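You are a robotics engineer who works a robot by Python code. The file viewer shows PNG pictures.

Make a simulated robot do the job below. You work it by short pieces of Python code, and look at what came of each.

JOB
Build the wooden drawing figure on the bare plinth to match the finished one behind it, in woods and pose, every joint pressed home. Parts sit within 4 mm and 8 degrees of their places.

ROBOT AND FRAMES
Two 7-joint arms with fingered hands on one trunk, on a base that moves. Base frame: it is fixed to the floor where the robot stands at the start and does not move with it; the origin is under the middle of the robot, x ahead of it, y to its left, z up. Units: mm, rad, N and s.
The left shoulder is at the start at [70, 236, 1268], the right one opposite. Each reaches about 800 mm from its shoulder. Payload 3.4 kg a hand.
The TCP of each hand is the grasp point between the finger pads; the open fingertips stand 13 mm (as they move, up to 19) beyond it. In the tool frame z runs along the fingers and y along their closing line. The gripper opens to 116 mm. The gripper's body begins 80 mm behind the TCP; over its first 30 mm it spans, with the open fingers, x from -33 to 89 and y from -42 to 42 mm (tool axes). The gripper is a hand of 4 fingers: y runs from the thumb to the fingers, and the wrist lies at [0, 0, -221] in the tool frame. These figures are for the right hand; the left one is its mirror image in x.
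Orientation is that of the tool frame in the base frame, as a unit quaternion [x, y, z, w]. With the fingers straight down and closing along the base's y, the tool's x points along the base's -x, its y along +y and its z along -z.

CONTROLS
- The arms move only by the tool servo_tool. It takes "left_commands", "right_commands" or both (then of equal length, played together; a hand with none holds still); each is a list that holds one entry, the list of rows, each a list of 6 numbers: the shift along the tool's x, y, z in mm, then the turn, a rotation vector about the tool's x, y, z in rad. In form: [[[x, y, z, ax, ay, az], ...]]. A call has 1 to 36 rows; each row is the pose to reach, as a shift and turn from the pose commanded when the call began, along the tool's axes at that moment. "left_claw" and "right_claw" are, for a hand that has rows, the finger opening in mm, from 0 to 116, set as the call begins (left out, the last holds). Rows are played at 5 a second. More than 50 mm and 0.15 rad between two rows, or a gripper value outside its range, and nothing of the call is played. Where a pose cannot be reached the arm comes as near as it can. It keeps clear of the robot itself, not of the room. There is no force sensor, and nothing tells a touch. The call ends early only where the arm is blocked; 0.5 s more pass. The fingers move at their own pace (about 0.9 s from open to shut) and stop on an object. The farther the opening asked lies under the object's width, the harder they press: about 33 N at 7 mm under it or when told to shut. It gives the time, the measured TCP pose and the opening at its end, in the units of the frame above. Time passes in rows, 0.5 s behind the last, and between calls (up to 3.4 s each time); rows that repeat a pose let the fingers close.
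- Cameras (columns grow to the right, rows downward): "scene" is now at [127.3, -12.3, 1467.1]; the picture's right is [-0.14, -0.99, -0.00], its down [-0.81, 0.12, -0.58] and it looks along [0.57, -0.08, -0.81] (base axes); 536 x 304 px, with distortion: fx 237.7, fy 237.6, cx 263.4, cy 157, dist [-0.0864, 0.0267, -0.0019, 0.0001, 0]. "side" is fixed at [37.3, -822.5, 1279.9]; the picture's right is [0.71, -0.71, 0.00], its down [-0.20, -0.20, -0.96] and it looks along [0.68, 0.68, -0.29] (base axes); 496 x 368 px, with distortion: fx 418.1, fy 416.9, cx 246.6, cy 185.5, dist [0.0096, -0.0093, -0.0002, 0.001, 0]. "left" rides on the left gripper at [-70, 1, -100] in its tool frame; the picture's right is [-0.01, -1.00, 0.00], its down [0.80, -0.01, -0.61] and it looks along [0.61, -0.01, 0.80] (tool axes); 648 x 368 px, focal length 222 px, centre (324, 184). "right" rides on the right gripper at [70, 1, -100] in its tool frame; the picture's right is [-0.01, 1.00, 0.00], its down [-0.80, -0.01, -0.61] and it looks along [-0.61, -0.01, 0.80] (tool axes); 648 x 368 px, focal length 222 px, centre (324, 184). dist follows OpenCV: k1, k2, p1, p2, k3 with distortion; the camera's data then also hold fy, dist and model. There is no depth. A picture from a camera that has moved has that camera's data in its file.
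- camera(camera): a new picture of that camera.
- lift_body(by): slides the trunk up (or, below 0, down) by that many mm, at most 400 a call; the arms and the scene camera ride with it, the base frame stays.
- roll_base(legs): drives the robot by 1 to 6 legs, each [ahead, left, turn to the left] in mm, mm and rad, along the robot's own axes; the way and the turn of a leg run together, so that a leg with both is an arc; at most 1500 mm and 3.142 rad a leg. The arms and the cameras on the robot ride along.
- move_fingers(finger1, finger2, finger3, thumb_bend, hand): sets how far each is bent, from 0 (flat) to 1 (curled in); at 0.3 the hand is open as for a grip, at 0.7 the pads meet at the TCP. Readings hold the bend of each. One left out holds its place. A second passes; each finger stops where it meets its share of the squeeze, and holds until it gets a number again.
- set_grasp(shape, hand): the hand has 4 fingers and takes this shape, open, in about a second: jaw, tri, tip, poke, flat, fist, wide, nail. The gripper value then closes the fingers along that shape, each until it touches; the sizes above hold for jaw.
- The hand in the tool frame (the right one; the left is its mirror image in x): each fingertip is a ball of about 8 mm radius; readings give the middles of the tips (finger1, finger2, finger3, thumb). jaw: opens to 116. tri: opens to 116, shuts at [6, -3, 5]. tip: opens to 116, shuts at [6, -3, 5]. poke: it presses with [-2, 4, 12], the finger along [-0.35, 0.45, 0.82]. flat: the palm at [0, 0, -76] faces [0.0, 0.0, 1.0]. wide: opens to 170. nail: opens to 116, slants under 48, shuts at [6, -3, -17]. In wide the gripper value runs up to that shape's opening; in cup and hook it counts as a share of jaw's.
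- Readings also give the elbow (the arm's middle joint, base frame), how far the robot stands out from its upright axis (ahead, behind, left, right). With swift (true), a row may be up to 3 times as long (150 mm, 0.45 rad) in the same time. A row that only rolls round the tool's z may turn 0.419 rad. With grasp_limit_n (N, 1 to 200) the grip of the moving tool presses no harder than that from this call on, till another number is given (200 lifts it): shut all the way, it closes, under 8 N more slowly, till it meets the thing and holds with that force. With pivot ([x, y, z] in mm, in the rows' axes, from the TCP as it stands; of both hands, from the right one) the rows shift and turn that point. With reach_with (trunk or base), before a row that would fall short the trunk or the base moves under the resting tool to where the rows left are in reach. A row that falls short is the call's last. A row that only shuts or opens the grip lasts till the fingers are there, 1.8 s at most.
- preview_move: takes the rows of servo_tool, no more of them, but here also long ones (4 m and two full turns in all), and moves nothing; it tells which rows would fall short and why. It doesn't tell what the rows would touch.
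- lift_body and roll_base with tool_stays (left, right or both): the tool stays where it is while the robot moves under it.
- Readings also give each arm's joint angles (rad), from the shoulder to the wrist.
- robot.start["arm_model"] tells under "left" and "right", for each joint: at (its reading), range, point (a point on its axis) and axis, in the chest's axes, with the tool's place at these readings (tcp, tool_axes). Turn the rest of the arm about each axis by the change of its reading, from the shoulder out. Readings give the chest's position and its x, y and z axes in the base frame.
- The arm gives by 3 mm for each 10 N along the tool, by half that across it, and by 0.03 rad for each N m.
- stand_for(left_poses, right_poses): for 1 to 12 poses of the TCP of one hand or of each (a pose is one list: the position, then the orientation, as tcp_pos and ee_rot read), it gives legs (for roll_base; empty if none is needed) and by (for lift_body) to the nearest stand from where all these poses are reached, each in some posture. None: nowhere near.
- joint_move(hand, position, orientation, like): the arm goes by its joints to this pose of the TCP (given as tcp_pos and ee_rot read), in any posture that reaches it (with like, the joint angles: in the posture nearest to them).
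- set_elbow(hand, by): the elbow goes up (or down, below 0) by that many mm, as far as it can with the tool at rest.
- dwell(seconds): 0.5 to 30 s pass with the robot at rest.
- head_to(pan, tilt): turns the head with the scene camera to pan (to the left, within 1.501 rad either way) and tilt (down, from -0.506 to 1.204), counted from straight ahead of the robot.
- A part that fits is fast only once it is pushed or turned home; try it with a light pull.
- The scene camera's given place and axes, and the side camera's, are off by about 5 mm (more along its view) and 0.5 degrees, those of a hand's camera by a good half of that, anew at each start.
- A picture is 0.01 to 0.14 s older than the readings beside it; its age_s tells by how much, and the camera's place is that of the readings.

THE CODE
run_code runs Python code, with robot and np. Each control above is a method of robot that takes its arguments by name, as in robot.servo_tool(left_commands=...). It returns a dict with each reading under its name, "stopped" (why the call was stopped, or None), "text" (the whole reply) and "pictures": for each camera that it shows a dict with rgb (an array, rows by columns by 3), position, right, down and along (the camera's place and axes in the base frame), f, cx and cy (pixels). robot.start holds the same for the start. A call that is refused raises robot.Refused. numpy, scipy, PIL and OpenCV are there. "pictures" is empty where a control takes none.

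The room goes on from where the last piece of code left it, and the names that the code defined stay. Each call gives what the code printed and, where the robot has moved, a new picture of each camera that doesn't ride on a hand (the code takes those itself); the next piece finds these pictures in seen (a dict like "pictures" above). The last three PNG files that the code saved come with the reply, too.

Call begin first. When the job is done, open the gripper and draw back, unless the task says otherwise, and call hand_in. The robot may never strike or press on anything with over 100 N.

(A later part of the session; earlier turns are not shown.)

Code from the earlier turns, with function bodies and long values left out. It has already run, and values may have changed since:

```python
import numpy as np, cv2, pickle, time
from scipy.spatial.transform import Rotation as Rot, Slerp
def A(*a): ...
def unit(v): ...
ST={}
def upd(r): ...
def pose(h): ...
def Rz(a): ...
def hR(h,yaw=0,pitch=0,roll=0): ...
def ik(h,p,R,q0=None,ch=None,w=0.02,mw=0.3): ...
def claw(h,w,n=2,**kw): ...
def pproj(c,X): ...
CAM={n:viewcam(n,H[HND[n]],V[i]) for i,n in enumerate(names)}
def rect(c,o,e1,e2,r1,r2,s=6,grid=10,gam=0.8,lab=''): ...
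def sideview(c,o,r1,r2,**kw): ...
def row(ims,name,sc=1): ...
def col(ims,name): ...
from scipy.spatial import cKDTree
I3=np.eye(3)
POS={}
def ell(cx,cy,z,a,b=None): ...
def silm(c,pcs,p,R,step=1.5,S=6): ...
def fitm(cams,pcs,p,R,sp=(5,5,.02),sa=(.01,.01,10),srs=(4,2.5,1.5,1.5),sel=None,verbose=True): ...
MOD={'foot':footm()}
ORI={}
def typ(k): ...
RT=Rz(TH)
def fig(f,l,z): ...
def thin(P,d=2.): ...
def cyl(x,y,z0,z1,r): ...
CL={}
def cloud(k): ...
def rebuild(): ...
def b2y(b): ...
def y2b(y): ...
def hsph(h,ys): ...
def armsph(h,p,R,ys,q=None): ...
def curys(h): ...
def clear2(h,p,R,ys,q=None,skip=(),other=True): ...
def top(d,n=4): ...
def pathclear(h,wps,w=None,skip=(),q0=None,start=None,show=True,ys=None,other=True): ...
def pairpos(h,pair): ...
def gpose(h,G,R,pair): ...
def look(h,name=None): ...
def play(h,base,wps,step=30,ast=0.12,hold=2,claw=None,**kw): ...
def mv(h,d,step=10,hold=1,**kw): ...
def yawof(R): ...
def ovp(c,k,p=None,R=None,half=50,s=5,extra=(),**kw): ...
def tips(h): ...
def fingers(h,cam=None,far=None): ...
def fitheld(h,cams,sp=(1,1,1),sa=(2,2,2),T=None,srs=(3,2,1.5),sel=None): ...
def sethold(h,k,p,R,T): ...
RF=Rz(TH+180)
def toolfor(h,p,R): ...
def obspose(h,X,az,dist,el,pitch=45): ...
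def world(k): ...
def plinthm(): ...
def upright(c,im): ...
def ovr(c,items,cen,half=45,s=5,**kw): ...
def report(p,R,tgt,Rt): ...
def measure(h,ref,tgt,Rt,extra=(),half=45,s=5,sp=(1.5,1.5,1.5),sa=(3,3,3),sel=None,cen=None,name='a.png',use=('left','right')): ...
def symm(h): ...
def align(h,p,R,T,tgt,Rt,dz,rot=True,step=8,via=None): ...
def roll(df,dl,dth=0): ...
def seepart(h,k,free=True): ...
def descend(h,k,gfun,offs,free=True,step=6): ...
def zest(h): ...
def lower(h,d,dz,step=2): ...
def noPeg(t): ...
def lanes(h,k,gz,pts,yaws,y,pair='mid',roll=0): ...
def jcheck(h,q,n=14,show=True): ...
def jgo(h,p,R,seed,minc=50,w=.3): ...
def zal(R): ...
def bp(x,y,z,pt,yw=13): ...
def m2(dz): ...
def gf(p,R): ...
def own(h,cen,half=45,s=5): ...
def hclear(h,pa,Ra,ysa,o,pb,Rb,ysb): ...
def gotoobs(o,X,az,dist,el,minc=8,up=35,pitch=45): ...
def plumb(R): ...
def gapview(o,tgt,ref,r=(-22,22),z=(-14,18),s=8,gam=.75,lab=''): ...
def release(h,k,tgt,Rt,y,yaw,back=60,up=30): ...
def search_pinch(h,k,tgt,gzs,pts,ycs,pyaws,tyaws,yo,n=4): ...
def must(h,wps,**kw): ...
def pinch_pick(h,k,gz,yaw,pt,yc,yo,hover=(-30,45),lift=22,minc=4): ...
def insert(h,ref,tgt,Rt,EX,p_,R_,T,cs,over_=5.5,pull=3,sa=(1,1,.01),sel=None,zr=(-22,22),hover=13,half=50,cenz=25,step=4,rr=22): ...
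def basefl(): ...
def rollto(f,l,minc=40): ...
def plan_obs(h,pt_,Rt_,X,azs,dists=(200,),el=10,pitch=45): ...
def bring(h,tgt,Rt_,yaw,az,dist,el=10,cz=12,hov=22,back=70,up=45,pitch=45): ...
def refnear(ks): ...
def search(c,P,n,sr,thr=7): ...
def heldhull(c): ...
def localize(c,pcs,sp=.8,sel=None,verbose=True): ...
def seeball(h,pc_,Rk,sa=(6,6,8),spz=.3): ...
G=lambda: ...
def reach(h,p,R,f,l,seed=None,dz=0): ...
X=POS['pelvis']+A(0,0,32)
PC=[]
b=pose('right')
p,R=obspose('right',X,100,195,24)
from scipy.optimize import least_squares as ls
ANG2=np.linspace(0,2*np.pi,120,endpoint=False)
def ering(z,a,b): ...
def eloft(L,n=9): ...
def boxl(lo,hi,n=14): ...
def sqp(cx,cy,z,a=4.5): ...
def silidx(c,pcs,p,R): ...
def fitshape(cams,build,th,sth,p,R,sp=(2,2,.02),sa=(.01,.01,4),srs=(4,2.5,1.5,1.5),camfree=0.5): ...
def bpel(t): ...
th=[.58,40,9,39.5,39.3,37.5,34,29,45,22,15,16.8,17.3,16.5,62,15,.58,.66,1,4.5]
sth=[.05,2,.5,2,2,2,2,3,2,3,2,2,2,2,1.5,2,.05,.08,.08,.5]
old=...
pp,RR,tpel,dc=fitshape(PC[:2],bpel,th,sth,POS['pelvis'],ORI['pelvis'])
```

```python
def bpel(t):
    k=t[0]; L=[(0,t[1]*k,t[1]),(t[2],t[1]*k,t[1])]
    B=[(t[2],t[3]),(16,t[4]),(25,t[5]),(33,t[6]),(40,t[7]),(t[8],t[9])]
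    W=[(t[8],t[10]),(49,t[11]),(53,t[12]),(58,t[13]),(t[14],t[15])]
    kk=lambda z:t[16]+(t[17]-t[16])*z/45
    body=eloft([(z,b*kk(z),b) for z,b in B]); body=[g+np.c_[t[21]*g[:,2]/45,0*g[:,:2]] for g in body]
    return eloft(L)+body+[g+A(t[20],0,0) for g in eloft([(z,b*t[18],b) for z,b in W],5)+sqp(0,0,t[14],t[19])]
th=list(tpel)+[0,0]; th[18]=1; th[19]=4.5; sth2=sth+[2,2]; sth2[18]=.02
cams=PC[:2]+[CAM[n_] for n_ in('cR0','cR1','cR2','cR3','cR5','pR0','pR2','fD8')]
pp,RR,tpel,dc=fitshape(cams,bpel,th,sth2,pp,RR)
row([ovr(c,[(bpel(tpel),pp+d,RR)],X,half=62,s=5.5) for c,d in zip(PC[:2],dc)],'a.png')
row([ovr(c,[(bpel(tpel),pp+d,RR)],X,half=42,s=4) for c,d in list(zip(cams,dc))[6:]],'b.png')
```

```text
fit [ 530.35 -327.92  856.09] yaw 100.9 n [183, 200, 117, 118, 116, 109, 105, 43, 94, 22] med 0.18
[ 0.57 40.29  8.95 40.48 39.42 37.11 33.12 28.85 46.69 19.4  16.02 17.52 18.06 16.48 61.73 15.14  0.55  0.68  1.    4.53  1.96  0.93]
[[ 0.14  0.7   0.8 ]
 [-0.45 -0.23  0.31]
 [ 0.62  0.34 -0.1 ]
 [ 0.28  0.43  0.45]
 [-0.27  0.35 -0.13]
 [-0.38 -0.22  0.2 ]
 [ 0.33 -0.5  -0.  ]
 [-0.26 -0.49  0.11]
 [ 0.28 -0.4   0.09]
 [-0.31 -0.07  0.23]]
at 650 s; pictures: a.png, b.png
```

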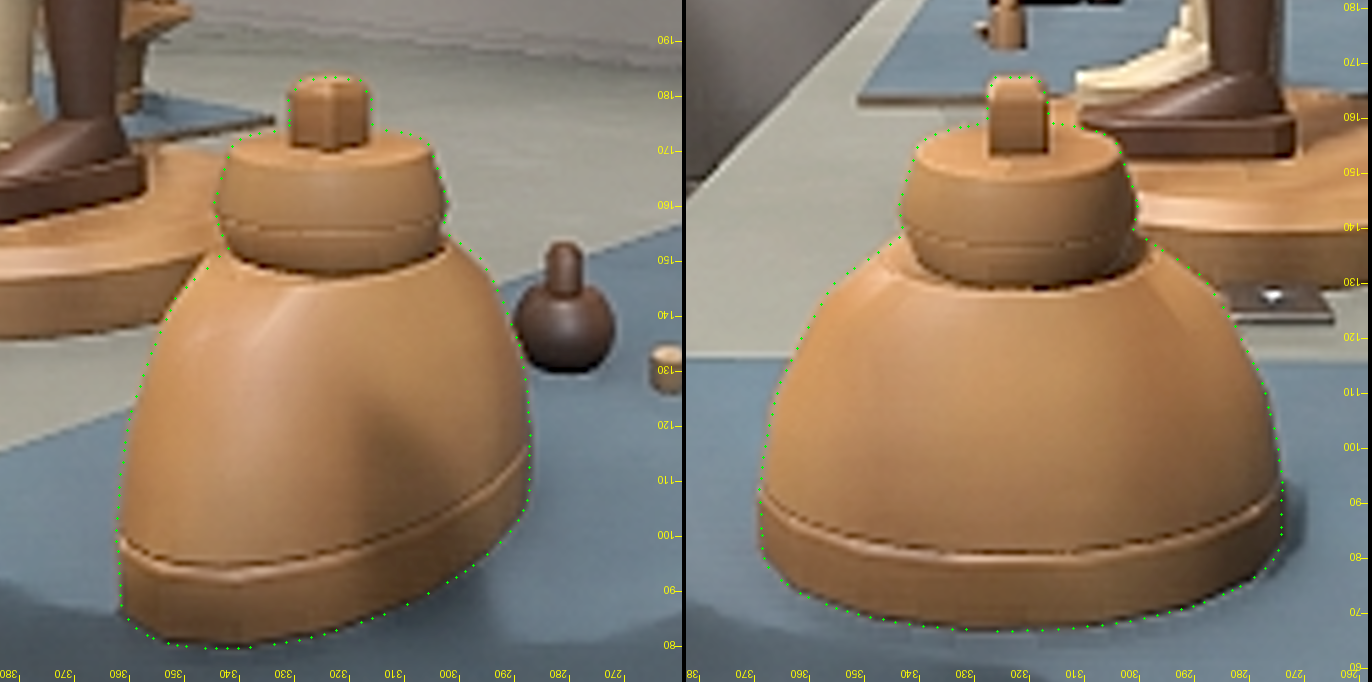

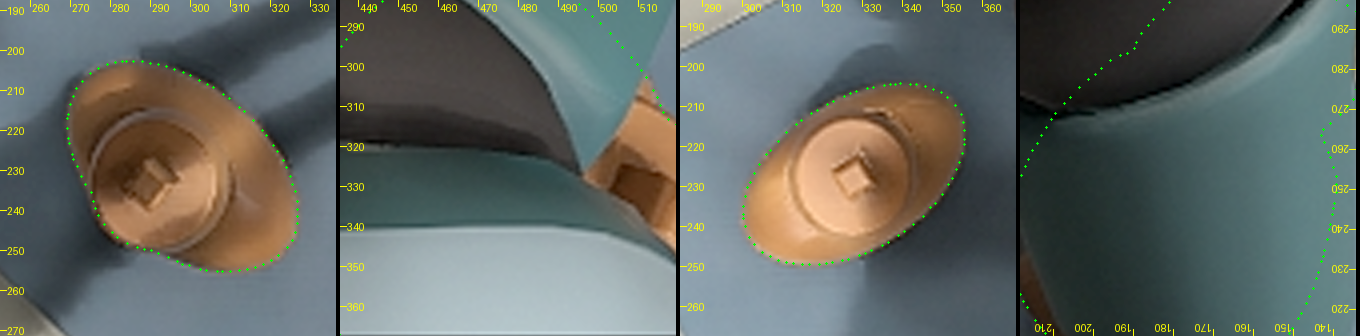

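```python
off=tpel[20]
MOD['pelvis']=[g-A(off,0,0) for g in bpel(tpel)]; POS['pelvis']=pp+RR@A(off,0,0); ORI['pelvis']=RR; CL.pop('pelvis',None); rebuild()
print(POS['pelvis'])
b=pose('right'); upd(robot.set_grasp(shape='jaw',hand='right')) if False else None
must('right',[(b[0]+A(0,0,60),b[1]),(A(540,-340,1120),hR('right',70,45,180))],minc=15)
upd(robot.set_grasp(shape='jaw',hand='right'))
must('right',[(A(540,-330,1120),hR('right',55,45,90))],minc=15,ast=.14)
must('right',[(A(540,-330,1100),hR('right',45,35,0))],minc=15,ast=.14,hold=1)
h='right';k='pelvis'
for pt in (0,10):
  for dz in (0,100,190):
    Rg=hR(h,10.9,pt); G_=POS[k]+ORI[k]@A(-2,0,14); p,R=gpose(h,G_,Rg,'mid'); q,e,mg=reach(h,p,R,*basefl(),dz=dz)
    p2,R2=gpose(h,fig(2,0,1072.5+14+20),hR(h,97.6,pt),'mid'); q2,e2,mg2=reach(h,p2,R2,*basefl(),seed=q,dz=dz)
    print(pt,dz,'pick',q,'%.1f %.2f'%(e,mg),'place',q2,'%.1f %.2f'%(e2,mg2),top(clear2(h,p,R,(42,42),skip=[k],other=False),2))
```

```text
[ 529.98 -326.    856.09]
clear [('head', 45.0), ('uarmL', 81.6), ('table', 93.1), ('mpegs', 102.4)] ikerr 0.0 margin 0.42 q [ 1.2   1.41 -1.04  2.09 -1.19  1.03  1.08]
right at [ 541.9 -339.  1121. ] err [1.9 1.  1. ] [-0.04 -0.34 -0.24] w 167.1
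   q [1.185, 1.412, -1.009, 2.103, -1.201, 1.035, 1.094]
clear [('thighD', 134.9), ('pelvis', 138.9), ('rod', 157.6), ('thighL', 173.6)] ikerr 0.0 margin 0.26 q [ 1.17  1.44 -1.    2.26 -1.49  0.95 -0.02]
right at [ 538.2 -330.6 1120.4] err [-1.8 -0.6  0.4] [0.2  0.24 0.22] w 116.0
   q [1.143, 1.443, -0.965, 2.272, -1.478, 0.956, -0.016]
clear [('thighD', 111.3), ('pelvis', 137.4), ('rod', 140.8), ('thighL', 150.8)] ikerr 0.0 margin 0.25 q [ 1.21  1.29 -1.01  2.26 -1.69  1.21 -1.27]
right at [ 538.4 -330.4 1099.7] err [-1.6 -0.4 -0.3] [ 0.33 -0.05  0.23] w 116.0
   q [1.18, 1.292, -0.976, 2.274, -1.693, 1.215, -1.258]
0 0 pick [ 1.02  0.8  -1.32  1.76 -1.96  1.49 -0.7 ] 0.0 0.52 place [ 1.84  0.13 -1.65  1.16 -1.31  1.64 -2.11] 0.0 0.37 [('table', 5.6), ('mpegs', 11.7)]
0 100 pick [ 0.87  0.7  -1.37  1.54 -2.1   1.3  -0.77] 0.0 0.71 place [ 1.54  0.16 -1.53  1.23 -1.61  1.59 -2.07] 0.0 0.41 [('table', 5.6), ('mpegs', 11.7)]
0 190 pick [ 0.77  0.53 -1.41  1.21 -2.15  1.1  -0.88] 0.0 0.71 place [ 1.26  0.13 -1.41  1.17 -1.9   1.56 -2.12] 0.0 0.45 [('table', 5.6), ('mpegs', 11.7)]
10 0 pick [ 0.94  0.89 -1.29  1.93 -2.15  1.4  -0.61] 0.0 0.58 place [ 1.68  0.26 -1.43  1.29 -1.42  1.61 -2.09] 0.0 0.39 [('table', 2.3), ('mpegs', 10.7)]
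10 100 pick [ 0.78  0.78 -1.34  1.7  -2.31  1.2  -0.65] 0.0 0.55 place [ 1.37  0.27 -1.31  1.35 -1.71  1.58 -2.1 ] 0.0 0.43 [('table', 2.3), ('mpegs', 10.7)]
10 190 pick [ 0.67  0.63 -1.37  1.39 -2.39  1.   -0.72] 0.0 0.47 place [ 1.24  0.26 -1.4   1.29 -1.81  1.42 -2.15] 0.0 0.59 [('table', 2.3), ('mpegs', 10.7)]
at 659 s; pictures: scene, side
```

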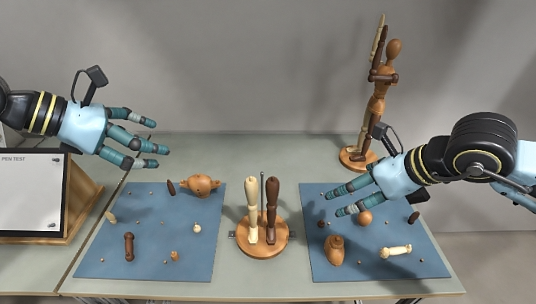

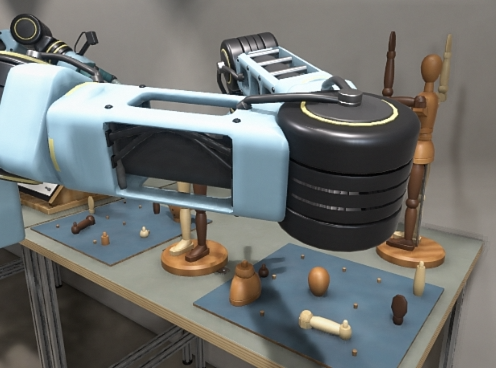

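```python
upd(robot.lift_body(by=100)); print(ST['chest position'])
must('left',[(A(500,70,1260),hR('left',-45,47,90))],minc=20,ast=.14)
must('left',[(A(500,70,1240),hR('left',-40,45,180))],minc=20,ast=.14,hold=1)
upd(robot.set_grasp(shape='wide',hand='left'))
claw(h,70)
def gfp(p,R): return gpose(h,p+R@A(-1.7,0,14.5),hR(h,yawof(R)-90,0),'mid')
pg,Rg=gfp(POS[k],ORI[k])
must(h,[(pg+A(0,0,170),Rg),(pg+A(0,0,90),Rg)],minc=10,hold=2)
print(ST[h+'_fingertips'])
c,p_,R_=descend(h,k,gfp,[(0,0,40),(0,0,8)],step=10)
row([ovp(c,k,p_,R_,half=90,s=4,pts=tips(h))],'a.png')
```

```text
[57.1, -202.2, 1329.9]
clear [('thighL', 238.3), ('rod', 260.5), ('thighD', 274.4), ('kneeL', 291.9)] ikerr 0.0 margin 0.40 q [ 0.77  1.29 -0.42  2.11  1.76 -1.19 -0.21]
left at [ 500.8   70.2 1261.3] err [0.8 0.2 1.3] [-0.09  0.18  0.33] w 79.5
   q [0.749, 1.3, -0.386, 2.119, 1.761, -1.194, -0.202]
clear [('thighL', 216.1), ('rod', 237.4), ('thighD', 250.6), ('kneeL', 273.3)] ikerr 0.0 margin 0.34 q [ 0.7   1.29 -0.38  2.17  1.63 -1.18 -1.65]
left at [ 498.7   68.7 1241.2] err [-1.3 -1.3  1.2] [ 0.01 -0.06 -0.11] w 79.5
   q [0.675, 1.306, -0.365, 2.185, 1.646, -1.169, -1.653]
clear [('pelvis', 43.7), ('thighD', 87.2), ('head', 87.8), ('mpegs', 88.1)] ikerr 0.0 margin 0.26 q [ 1.06  0.8  -1.39  1.75 -1.95  1.44 -0.69]
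right at [ 532.6 -332.2  965.3] err [ 2.3  -4.53  0.11] [-0.1  -0.12 -0.32] w 70.2
   q [1.025, 0.808, -1.339, 1.758, -1.97, 1.473, -0.698]
[[18.6, 42.3, 4.3], [-19.3, 41.4, 4.6], [-19.7, -43.0, 5.7], [18.9, -42.3, 5.3]]
fit [ 530.03 -326.55  856.09] yaw 101.0 tilt [-0.   -0.01] n [147] med 0.30 sd [0.19 0.14 0.04 0.02 0.02 0.68]
right at [ 529.6 -326.1  914.3] err [-0.75  2.12 -0.89] [-0.24  0.09  0.01] w 70.2
fit [ 529.78 -326.77  856.1 ] yaw 100.0 tilt [-0.   -0.01] n [190] med 0.35 sd [0.16 0.11 0.04 0.02 0.02 0.67]
right at [ 530.4 -328.2  884.7] err [0.32 0.25 1.5 ] [-0.45 -0.15  0.2 ] w 70.2
fit [ 530.07 -326.1   856.1 ] yaw 100.0 tilt [-0. -0.] n [243] med 0.46 sd [0.12 0.09 0.04 0.02 0.02 0.61]
grasp error (tool axes) [-0.33  0.62 -9.69] world [-0.21 -0.67  9.69]
at 676 s; pictures: scene, side, a.png
```

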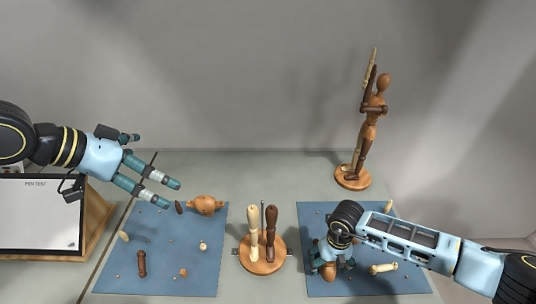

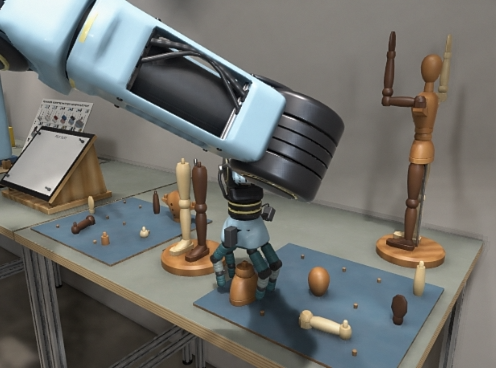

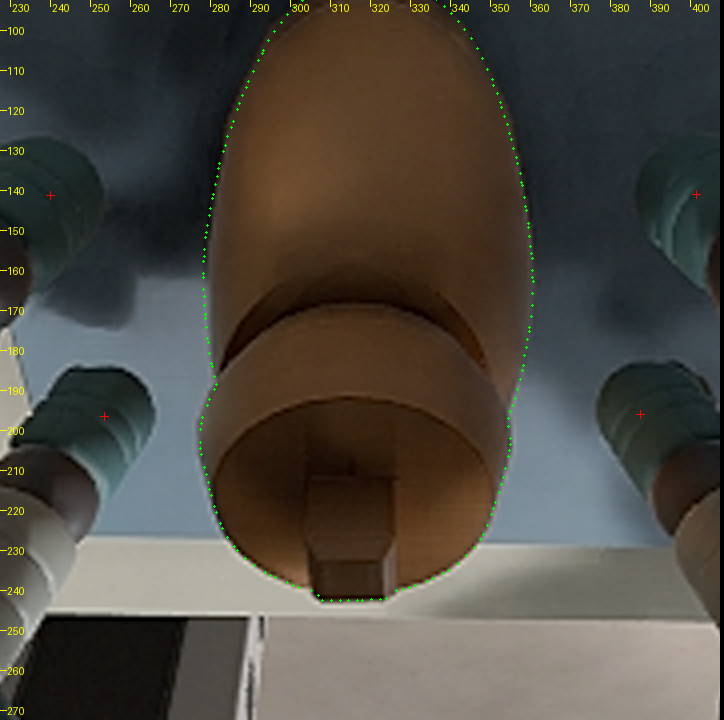

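```python
c,p_,R_=descend(h,k,gfp,[(0,0,0)],step=5)
im0=ovp(c,k,p_,R_,half=90,s=2.6,pts=tips(h))
sethold(h,k,p_,R_,c['T'])
claw(h,0,n=7); print(ST[h+'_fingertips'],ST[h+'_width'])
c=look(h); im1=ovp(c,k,p_,R_,half=90,s=2.6,pts=tips(h))
mv(h,(0,0,25),step=5)
c=look(h); p_,R_,T=fitheld(h,[c],sp=(1,1,1),sa=(2,2,2)); im2=ovp(c,k,p_,R_,half=90,s=2.6,pts=tips(h)); print(ST[h+'_fingertips'],ST[h+'_width'])
row([im0,im1,im2],'a.png')
```

```text
fit [ 530.06 -326.08  856.1 ] yaw 100.0 tilt [-0. -0.] n [240] med 0.45 sd [0.12 0.09 0.04 0.02 0.02 0.61]
right at [ 530.4 -327.7  876. ] err [0.04 0.06 0.8 ] [ 0.24 -0.09  0.05] w 70.2
fit [ 529.66 -326.06  856.13] yaw 98.8 tilt [-0.   -0.01] n [235] med 0.47 sd [0.16 0.09 0.04 0.02 0.02 0.62]
grasp error (tool axes) [-0.69  0.11 -0.36] world [-0.66 -0.22  0.36]
in hand [ 0.68 -1.72 19.47]
[[19.2, 25.8, 4.1], [-19.2, 25.0, 4.6], [-18.9, -23.3, 3.5], [19.6, -24.0, 3.6]] 36.4
right at [ 531.9 -328.9  899.7] err [ 1.4 -1.2 -1.8] [0.11 0.01 0.  ] w 36.4
fit [ 532.54 -326.87  880.49] yaw 99.7 tilt [-0.79 -0.96] n [267] med 0.40 sd [0.19 0.25 0.27 0.3  0.48 0.77]
[[19.2, 25.8, 4.1], [-19.2, 25.0, 4.6], [-18.9, -23.3, 3.5], [19.6, -24.0, 3.6]] 36.4
at 681 s; pictures: scene, side, a.png
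```

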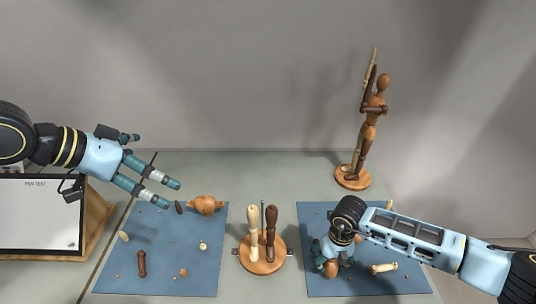

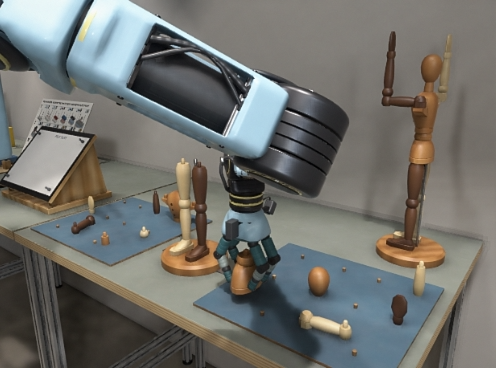

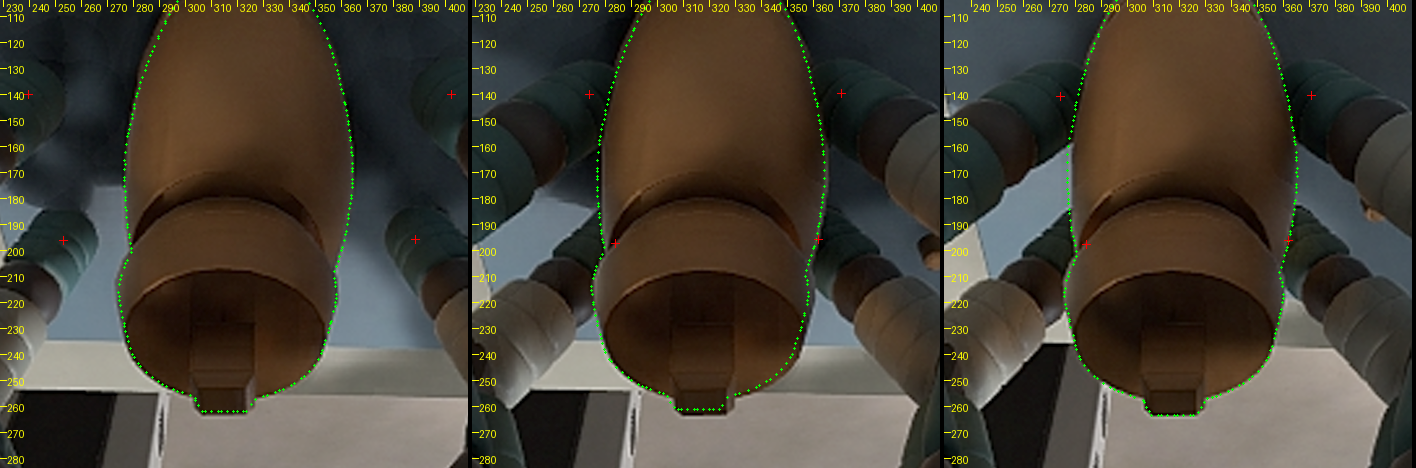

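```python
sethold(h,k,p_,R_,T)
b=pose(h); tgt=fig(0,0,1072.5); Rt=RF.copy()
pu,Ru=toolfor(h,tgt+A(0,0,115),Rt)
must(h,[(b[0]+A(0,0,120),b[1]),(A(540,-290,1190),hR(h,50,0)),(pu,Ru)],minc=15,hold=2)
X=tgt+A(0,0,115)
for az,dist,el,pt in((-40,185,-25,60),(-40,185,-30,65),(-50,185,-30,65),(-60,185,-30,65)):
    p,R=obspose('left',X,az,dist,el,pt); q,e,mg=ik('left',p,R,A(ST['left_joint angles']),w=.05)
    print(az,el,p,top(clear2('left',p,R,(94,94),q),3),q,'%.1f %.2f'%(e,mg))
```

```text
in hand [ 1.57 -1.55 18.97]
clear [('elbowD', 44.1), ('table', 45.5), ('mpegs', 46.8), ('head', 73.1)] ikerr 0.0 margin 0.29 q [ 1.85  0.13 -1.67  1.17 -1.3   1.62 -2.11]
right at [ 566.9 -132.2 1205.9] err [ 2.31  1.33 -0.61] [-0.1   0.05 -0.12] w 36.2
   q [1.684, 0.127, -1.422, 1.187, -1.545, 1.77, -2.084]
-40 -25 [ 528.41 -102.06 1119.94] [('otherarm', 52.1), ('thighL', 81.2), ('thighD', 100.6)] [ 0.38  0.72 -0.67  2.23  0.7  -0.9  -1.4 ] 0.0 0.28
-40 -30 [ 533.06 -105.96 1116.18] [('otherarm', 56.9), ('thighL', 75.7), ('thighD', 93.7)] [ 0.28  0.68 -0.62  2.21  0.67 -0.79 -1.47] 0.0 0.31
-50 -30 [ 538.11 -101.15 1116.18] [('otherarm', 59.6), ('thighL', 77.0), ('rod', 97.4)] [ 0.42  0.79 -0.69  2.1   1.09 -0.69 -1.77] 0.0 0.42
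-60 -30 [ 543.92  -97.3  1116.18] [('otherarm', 62.8), ('thighL', 79.1), ('rod', 95.3)] [ 0.49  0.77 -0.68  1.95  1.46 -0.77 -2.17] 0.0 0.56
at 685 s; pictures: scene, side
```

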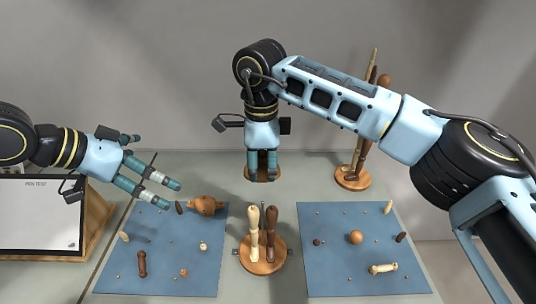

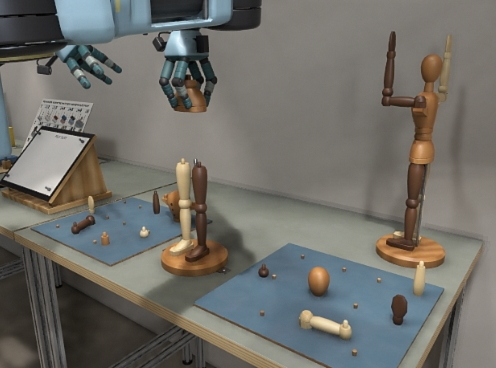

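```python
p,R=obspose('left',X,-40,185,-30,65)
must('left',[(p+Rz(-40)@A(-70,25,15),R),(p,R)],minc=25,hold=2)
cl=look('left'); cr=look('right')
p_,R_,T=fitheld(h,[cl,cr],sp=(1.5,1.5,1.5),sa=(2,2,2))
holes=[ell(x,y,0,4.3)@R_.T+p_ for x,y in((0,24),(0,-24),(-13.5,0))]
im=ovr(cl,[(MOD[k],p_,R_)],p_+A(0,0,10),half=70,s=5,gam=.55,lines=holes)
u=rect(cl,p_,R_@A(0,1,0),R_@A(1,0,0),(-45,45),(-32,32),s=8,gam=.5)
row([im,u],'a.png')
```

```text
clear [('otherarm', 56.9), ('thighL', 76.0), ('thighD', 94.1), ('rod', 100.1)] ikerr 0.0 margin 0.14 q [ 0.34  0.74 -0.69  2.21  0.66 -0.75 -1.39]
left at [ 535.  -105.8 1115.3] err [ 1.94  0.16 -0.88] [-0.06 -0.13  0.18] w 167.1
   q [0.354, 0.764, -0.709, 2.215, 0.646, -0.728, -1.363]
fit [ 565.57 -132.36 1185.7 ] yaw -172.8 tilt [-0.38  1.07] n [130, 237] med 0.37 sd [0.15 0.16 0.11 0.25 0.21 0.45]
at 687 s; pictures: scene, side, a.png
```

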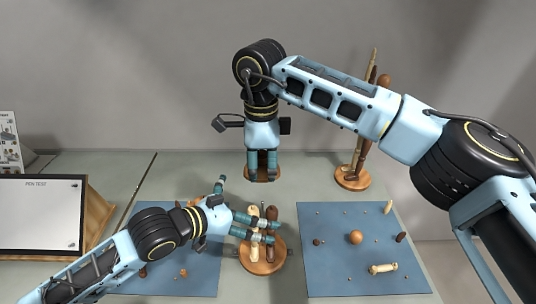

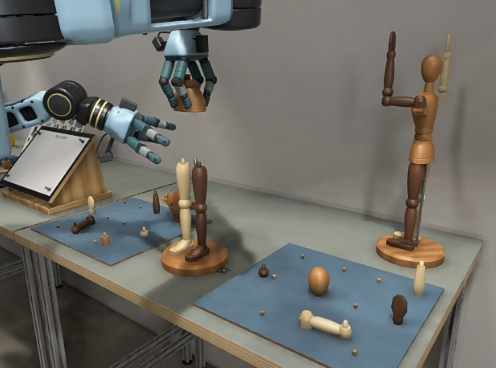

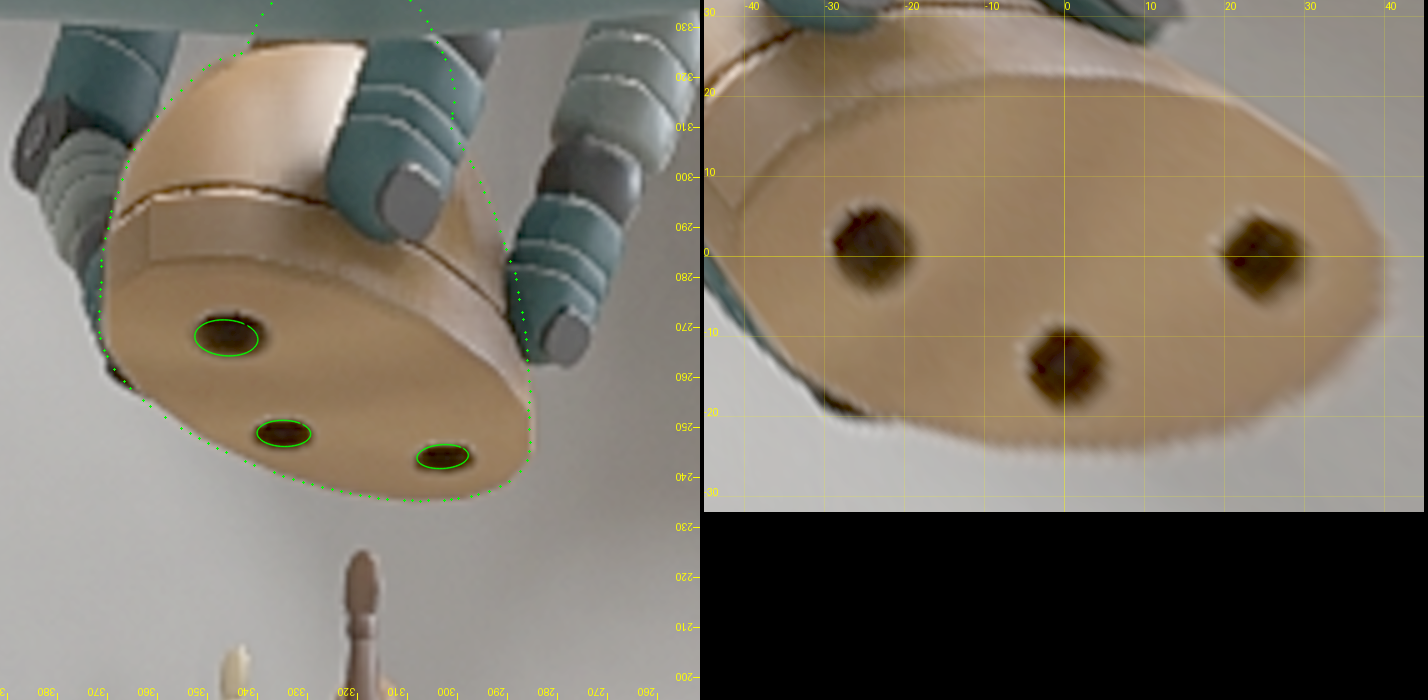

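```python
sethold(h,k,p_+R_@A(.1,.25,0),R_@Rz(1.1),T)
pt_,Rt_=toolfor(h,tgt,Rt)
plan_obs(h,pt_,Rt_,tgt+A(0,0,8),(-30,-40,-50),(200,215),el=3,pitch=50)
print(top(clear2(h,pt_,Rt_,curys(h),other=False)))
```

```text
in hand [ 0.52 -1.7  19.21]
-30 200 [('thighL', 82.6), ('thighD', 100.4)] hands 50 [ 0.33  0.7  -0.75  2.32  0.44 -1.14 -1.13] 0.0 0.19
-30 215 [('thighL', 92.1), ('thighD', 112.0)] hands 64 [ 0.29  0.75 -0.73  2.38  0.44 -1.13 -1.12] 0.0 0.14
-40 200 [('thighL', 82.9), ('thighD', 104.4)] hands 50 [ 0.41  0.82 -0.74  2.25  0.75 -0.98 -1.35] 0.0 0.26
-40 215 [('thighL', 92.0), ('thighD', 115.9)] hands 63 [ 0.37  0.89 -0.72  2.29  0.76 -0.96 -1.35] 0.0 0.22
-50 200 [('thighL', 84.0), ('rod', 107.7)] hands 43 [ 0.48  0.86 -0.73  2.13  1.07 -0.92 -1.69] 0.0 0.38
-50 215 [('thighL', 92.7), ('rod', 118.7)] hands 55 [ 0.44  0.92 -0.7   2.17  1.1  -0.9  -1.7 ] 0.0 0.35
[('thighD', 2.5), ('thighL', 2.5), ('rod', 7.9), ('kneeD', 70.4)]
at 687 s; pictures: none, as the robot has not moved
```

```python
ref=plinthm()+refnear(['footD','footL','shinL','shinD','kneeL','kneeD','thighD','thighL']); EX=[(MOD['thigh'],POS['thighL'],I3),(MOD['thigh'],POS['thighD'],I3)]
p,R=obspose('left',tgt+A(0,0,8),-35,195,0,52)
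must('left',[(p+A(-10,5,15),R),(p,R)],minc=25,hold=2)
must(h,[(pt_+A(0,0,20),Rt_)],minc=5,hold=2,step=20)
p_,R_,T,cs=measure(h,ref,tgt,Rt,EX,half=70,s=4.5,sa=(1.5,1.5,.3),sp=(1.5,1.5,1.5),cen=tgt+A(0,0,20))
```

```text
clear [('otherarm', 63.2), ('thighL', 77.7), ('thighD', 97.1), ('rod', 104.1)] ikerr 0.0 margin 0.18 q [ 0.34  0.76 -0.74  2.27  0.55 -1.   -1.24]
left at [ 504.   -89.3 1073.8] err [ 0.25  0.39 -0.29] [-0.18 -0.11 -0.3 ] w 167.1
   q [0.328, 0.784, -0.74, 2.285, 0.559, -0.979, -1.239]
clear [('rod', 12.3), ('thighD', 15.5), ('thighL', 15.6), ('otherarm', 49.3)] ikerr 0.0 margin 0.28 q [ 1.6   0.18 -1.61  1.26 -1.53  1.54 -2.06]
right at [ 562.3 -134.5 1112.5] err [-2.44 -1.69  0.78] [ 0.1   0.06 -0.28] w 35.8
   q [1.527, 0.183, -1.506, 1.285, -1.63, 1.604, -2.037]
loc left [-0.76 -0.33  0.02]
loc right [ 0.65 -0.53 -0.02]
fit [ 560.34 -132.06 1093.05] yaw -172.6 tilt [-0.17 -0.32] n [141, 230] med 0.30 sd [0.17 0.15 0.1  0.23 0.21 0.45]
offset f,l,z [-2.64  0.73 20.55] rot about f,l,z [ 0.3  -0.21 -0.24]
at 691 s; pictures: scene, side, a.png
```

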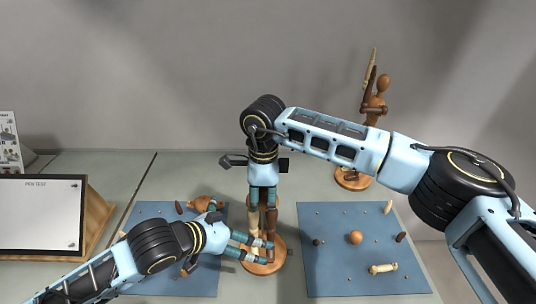

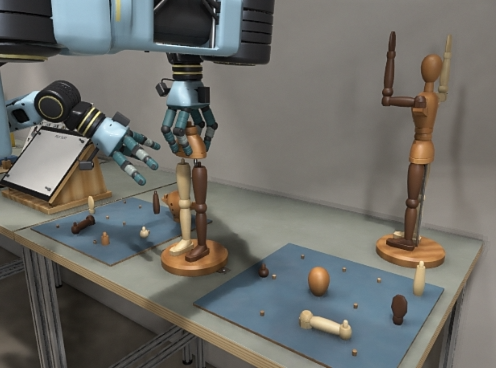

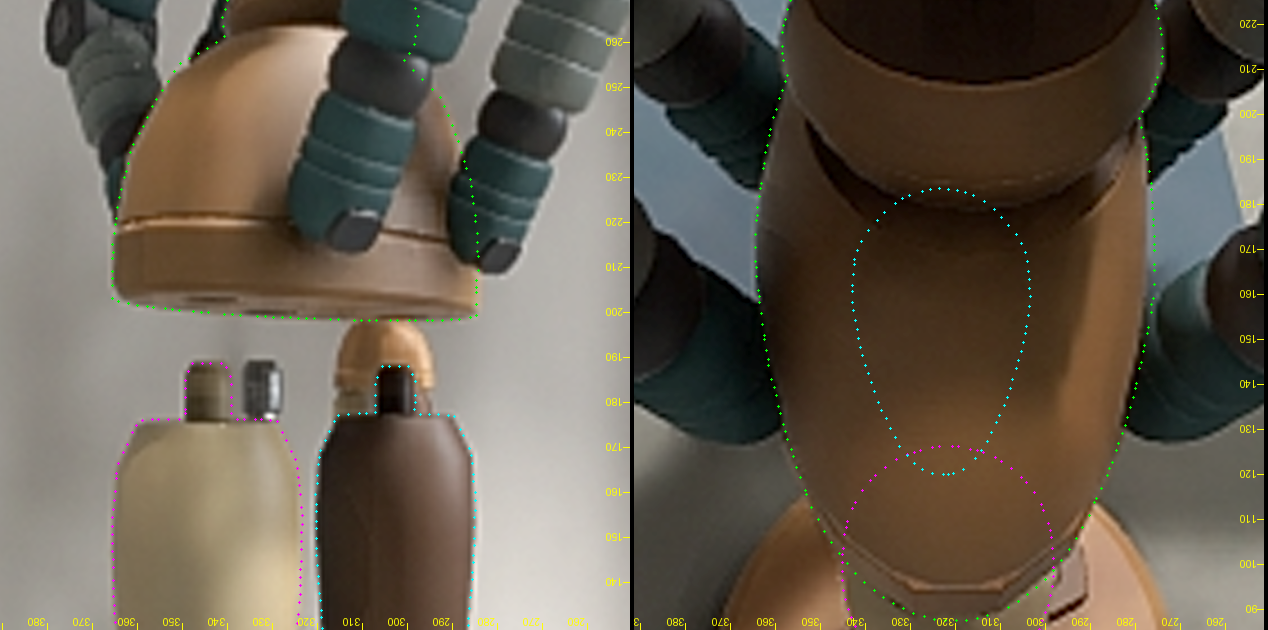

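```python
p_,R_,T,cs=insert(h,ref,tgt,Rt,EX,p_,R_,T,cs,over_=7,pull=3,sa=(.7,.7,.1),half=70,cenz=20,zr=(-18,25),rr=42)
print(ST[h+'_fingertips'])
```

```text
in hand [ 1.74 -1.78 18.96]
right at [ 563.9 -134.4 1104.6] err [-1.14 -0.46  0.14] [ 0.24 -0.22  0.25] w 35.8
loc left [-0.62 -0.44 -0.19]
loc right [-1.16 -0.25 -0.02]
fit [ 562.74 -131.78 1085.73] yaw -172.0 tilt [-0.09 -0.38] n [130, 236] med 0.29 sd [0.12 0.14 0.1  0.24 0.16 0.19]
offset f,l,z [-0.22  0.69 13.23] rot about f,l,z [ 0.37 -0.14  0.31]
right at [ 565.4 -133.9 1095.8] err [ 1.19  1.16 -0.07] [-0.37  0.63  0.16] w 35.8
loc left [-0.53 -0.51 -0.12]
loc right [-0.48 -0.03  0.21]
fit [ 563.67 -132.57 1076.49] yaw -172.0 tilt [ 0.33 -0.14] n [136, 232] med 0.31 sd [0.13 0.14 0.12 0.27 0.17 0.19]
offset f,l,z [ 0.59 -0.21  3.99] rot about f,l,z [0.18 0.31 0.37]
right at [ 564.5 -133.1 1093.8] err [-0.9   0.8   8.99] [ 0.01 -0.16 -0.09] w 35.8
loc left [-0.33 -0.83 -0.82]
loc right [-0.42  0.19  0.77]
fit [ 563.1  -132.3  1073.69] yaw -172.0 tilt [-0.11  0.37] n [141, 232] med 0.35 sd [0.13 0.17 0.11 0.31 0.18 0.19]
offset f,l,z [0.06 0.13 1.19] rot about f,l,z [-0.38 -0.06  0.34]
PRESSED [0.06 0.13 1.19] [ 565.25 -133.57 1092.32]
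right at [ 564.6 -133.  1094.2] err [ 0.1  0.1 -9.6] [-0.09  0.08 -0.08] w 35.8
loc left [ 0.12 -0.78 -0.42]
loc right [-0.16  0.26  0.73]
fit [ 562.91 -132.18 1073.79] yaw -172.0 tilt [-0.12  0.35] n [141, 237] med 0.37 sd [0.13 0.16 0.12 0.32 0.17 0.19]
offset f,l,z [-0.11  0.27  1.29] rot about f,l,z [-0.36 -0.08  0.33]
PULLED [-0.11  0.27  1.29] [ 565.16 -133.57 1092.71]
right at [ 564.6 -133.1 1094.1] err [ 0.  -0.1  2.9] [0. 0. 0.] w 35.8
[[19.7, 25.3, 4.6], [-19.3, 23.9, 3.9], [-18.9, -24.2, 4.2], [18.6, -25.4, 4.2]]
at 701 s; pictures: scene, side, a.png, b.png
```

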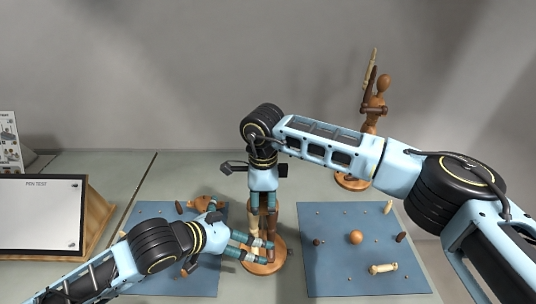

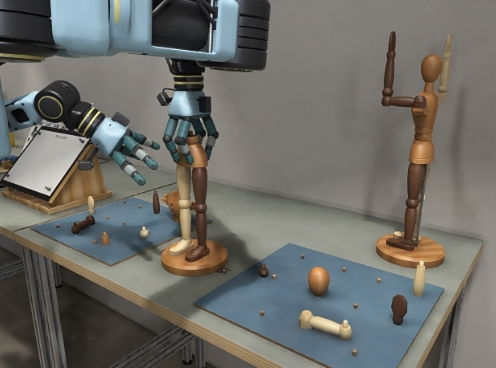

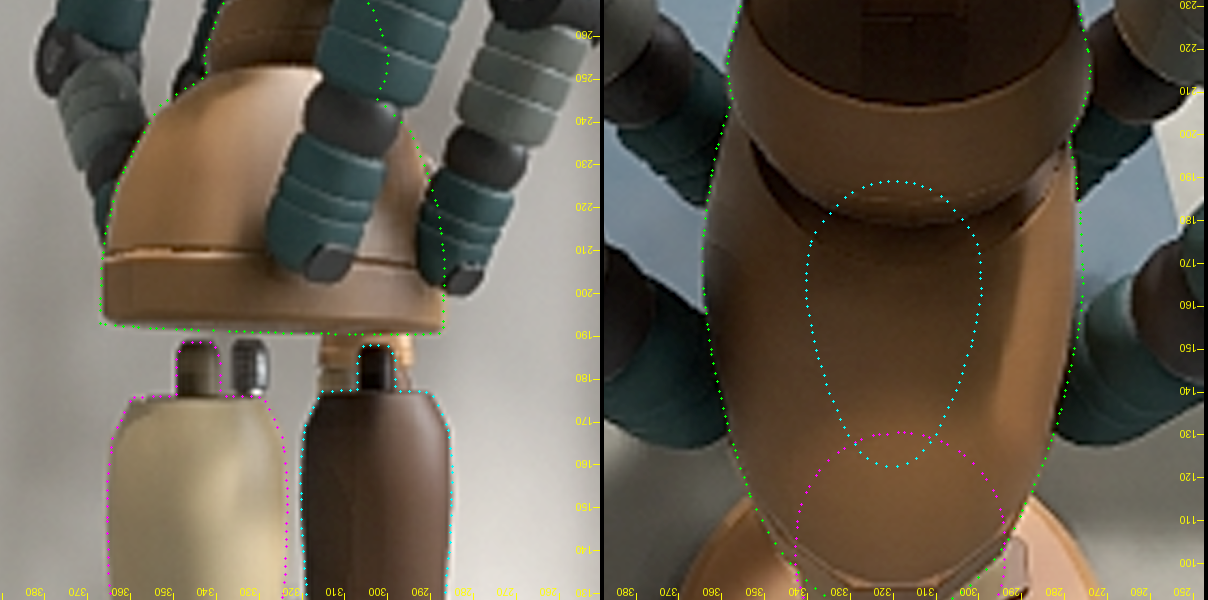

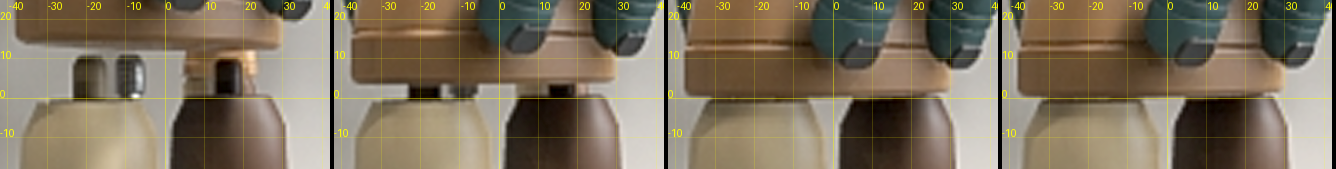

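```python
g,c=gapview('left',tgt,ref,r=(-45,45),z=(-15,18),s=14,gam=.7); row([g],'a.png'); print(c['position'])
print(list(CAM.keys()))
```

```text
[ 409.89  -22.39 1079.93]
['L1', 'R1', 'cR0', 'cR1', 'cR2', 'cR3', 'cR4', 'cR5', 'cR6', 'cL0', 'cL1', 'cL2', 'cL3', 'cL4', 'cL5', 'cL6', 'dR0', 'dR3', 'pR0', 'pR1', 'pR2', 'pR3', 'pL0', 'pL1', 'pL2', 'M1', 'M2', 'M3', 'M4', 'M5', 'M6', 'F_jaw50', 'Fo_jaw50', 'F_jaw22', 'Fo_jaw22', 'F_tri50', 'Fo_tri50', 'F_tri22', 'Fo_tri22', 'F_tip50', 'Fo_tip50', 'F_tip22', 'Fo_tip22', 'fD1', 'fD2', 'fD3', 'fD4', 'fD5', 'fD6', 'fD7', 'fD8', 'fD9', 'fD10', 'fD11', 'fD12l', 'fD12', 'sl1', 'sl1r', 'kn1', 'kn1r', 'kn2', 'kn2r']
at 701 s; pictures: a.png
```

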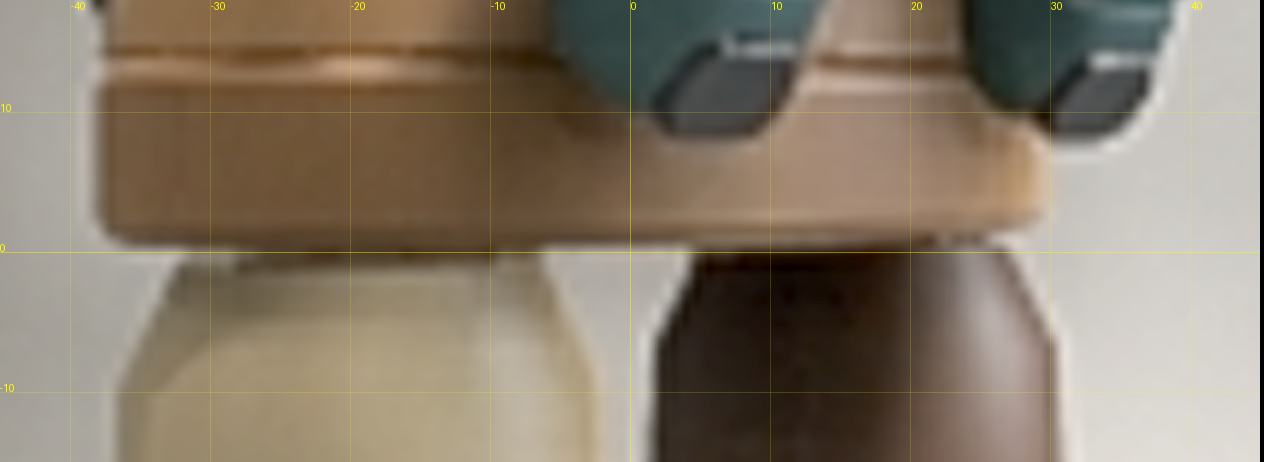

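```python
XM=A(937,-458,1073)
ims=[]
for n_ in ('M1','M2','M3','M4','M5','M6'):
    c=CAM[n_]; uv,d=pproj(c,XM); print(n_,c['position'],uv,d)
    if 0<uv[0][0]<648 and 0<uv[0][1]<368: ims.append(sideview(c,XM,(-50,50),(-20,25),s=6.5,gam=.7,lab=n_))
col([row(ims[:2],None),row(ims[2:4],None)]+([row(ims[4:],None)] if len(ims)>4 else []),'a.png')
```

```text
M1 [ 527.28 -429.84 1253.08] [[338.8  169.99]] [446.57]
M2 [ 719.85 -106.71 1270.74] [[353.12 197.98]] [452.9]
M3 [ 736.32 -121.87 1173.94] [[358.35 112.03]] [380.51]
M4 [ 848.46 -463.61 1532.53] [[327.7  229.18]] [458.29]
M5 [ 841.86 -408.32 1531.5 ] [[354.63 231.18]] [456.08]
M6 [ 679.93 -493.19 1320.52] [[330.37 173.91]] [358.09]
at 701 s; pictures: a.png
```

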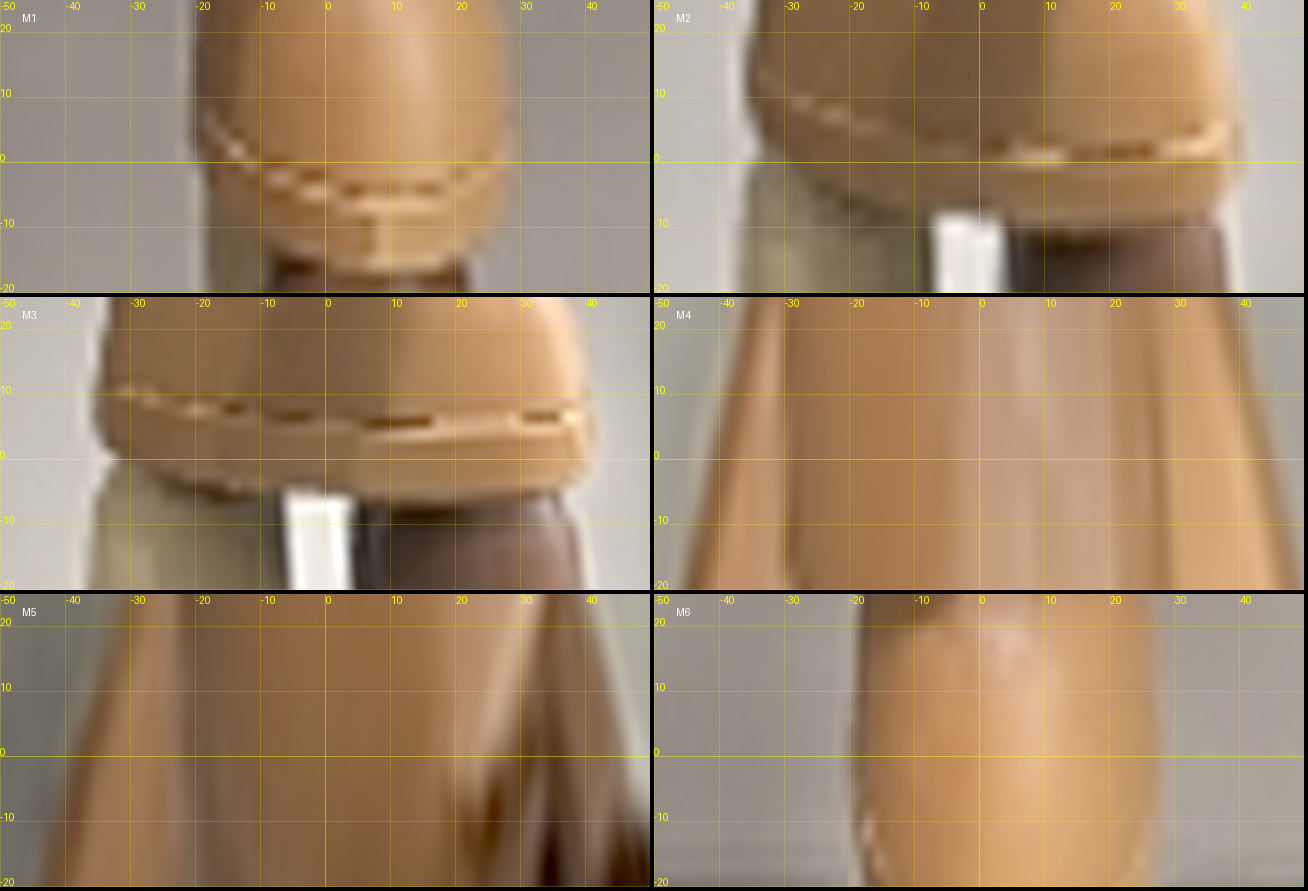

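```python
def zchk(lab):
    c=localize(look('left'),ref,verbose=False); p,R=fitm([c],MOD[k],tgt+A(0,0,1),Rt,sp=(.7,.7,1.5),sa=(.5,.5,.1),verbose=False); print(lab,RT.T@(p-tgt),pose(h)[0],ST[h+'_fingertips'])
    return sideview(c,tgt,(-45,45),(-6,16),s=12,gam=.7,lab=lab)
ims=[zchk('rest')]
mv(h,(0,0,-13),step=1.5,hold=3); ims.append(zchk('pressed'))
mv(h,(0,0,13+1.2+4),step=2.5,hold=3); ims.append(zchk('pulled'))
mv(h,(0,0,-4),step=2); ims.append(zchk('rest'))
col(ims,'a.png')
```

```text
rest [0.52 0.1  1.39] [ 564.6 -133.1 1094.1] [[19.7, 25.3, 4.6], [-19.3, 23.9, 3.9], [-18.9, -24.2, 4.2], [18.6, -25.4, 4.2]]
right at [ 564.2 -133.3 1093.6] err [-0.4 -0.2 12.5] [ 0.19 -0.47  0.32] w 36.0
pressed [0.17 0.11 1.28] [ 564.2 -133.3 1093.6] [[19.7, 25.3, 4.6], [-19.3, 23.9, 3.9], [-18.8, -22.4, 3.8], [19.2, -23.7, 4.6]]
right at [ 565.7 -133.7 1096.6] err [  1.5  -0.4 -15.2] [-0.19  0.47 -0.16] w 36.0
pulled [-1.25  2.26  2.39] [ 565.7 -133.7 1096.6] [[19.7, 25.3, 4.6], [-19.3, 23.9, 3.9], [-18.9, -24.1, 3.8], [19.6, -23.9, 3.3]]
right at [ 564.8 -133.2 1096.2] err [-0.9  0.5  3.6] [ 0.01 -0.16  0.  ] w 36.0
rest [0.59 0.14 3.22] [ 564.8 -133.2 1096.2] [[19.7, 25.3, 4.6], [-19.3, 23.9, 3.9], [-18.9, -24.1, 3.8], [19.6, -23.9, 3.3]]
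at 707 s; pictures: scene, side, a.png
```

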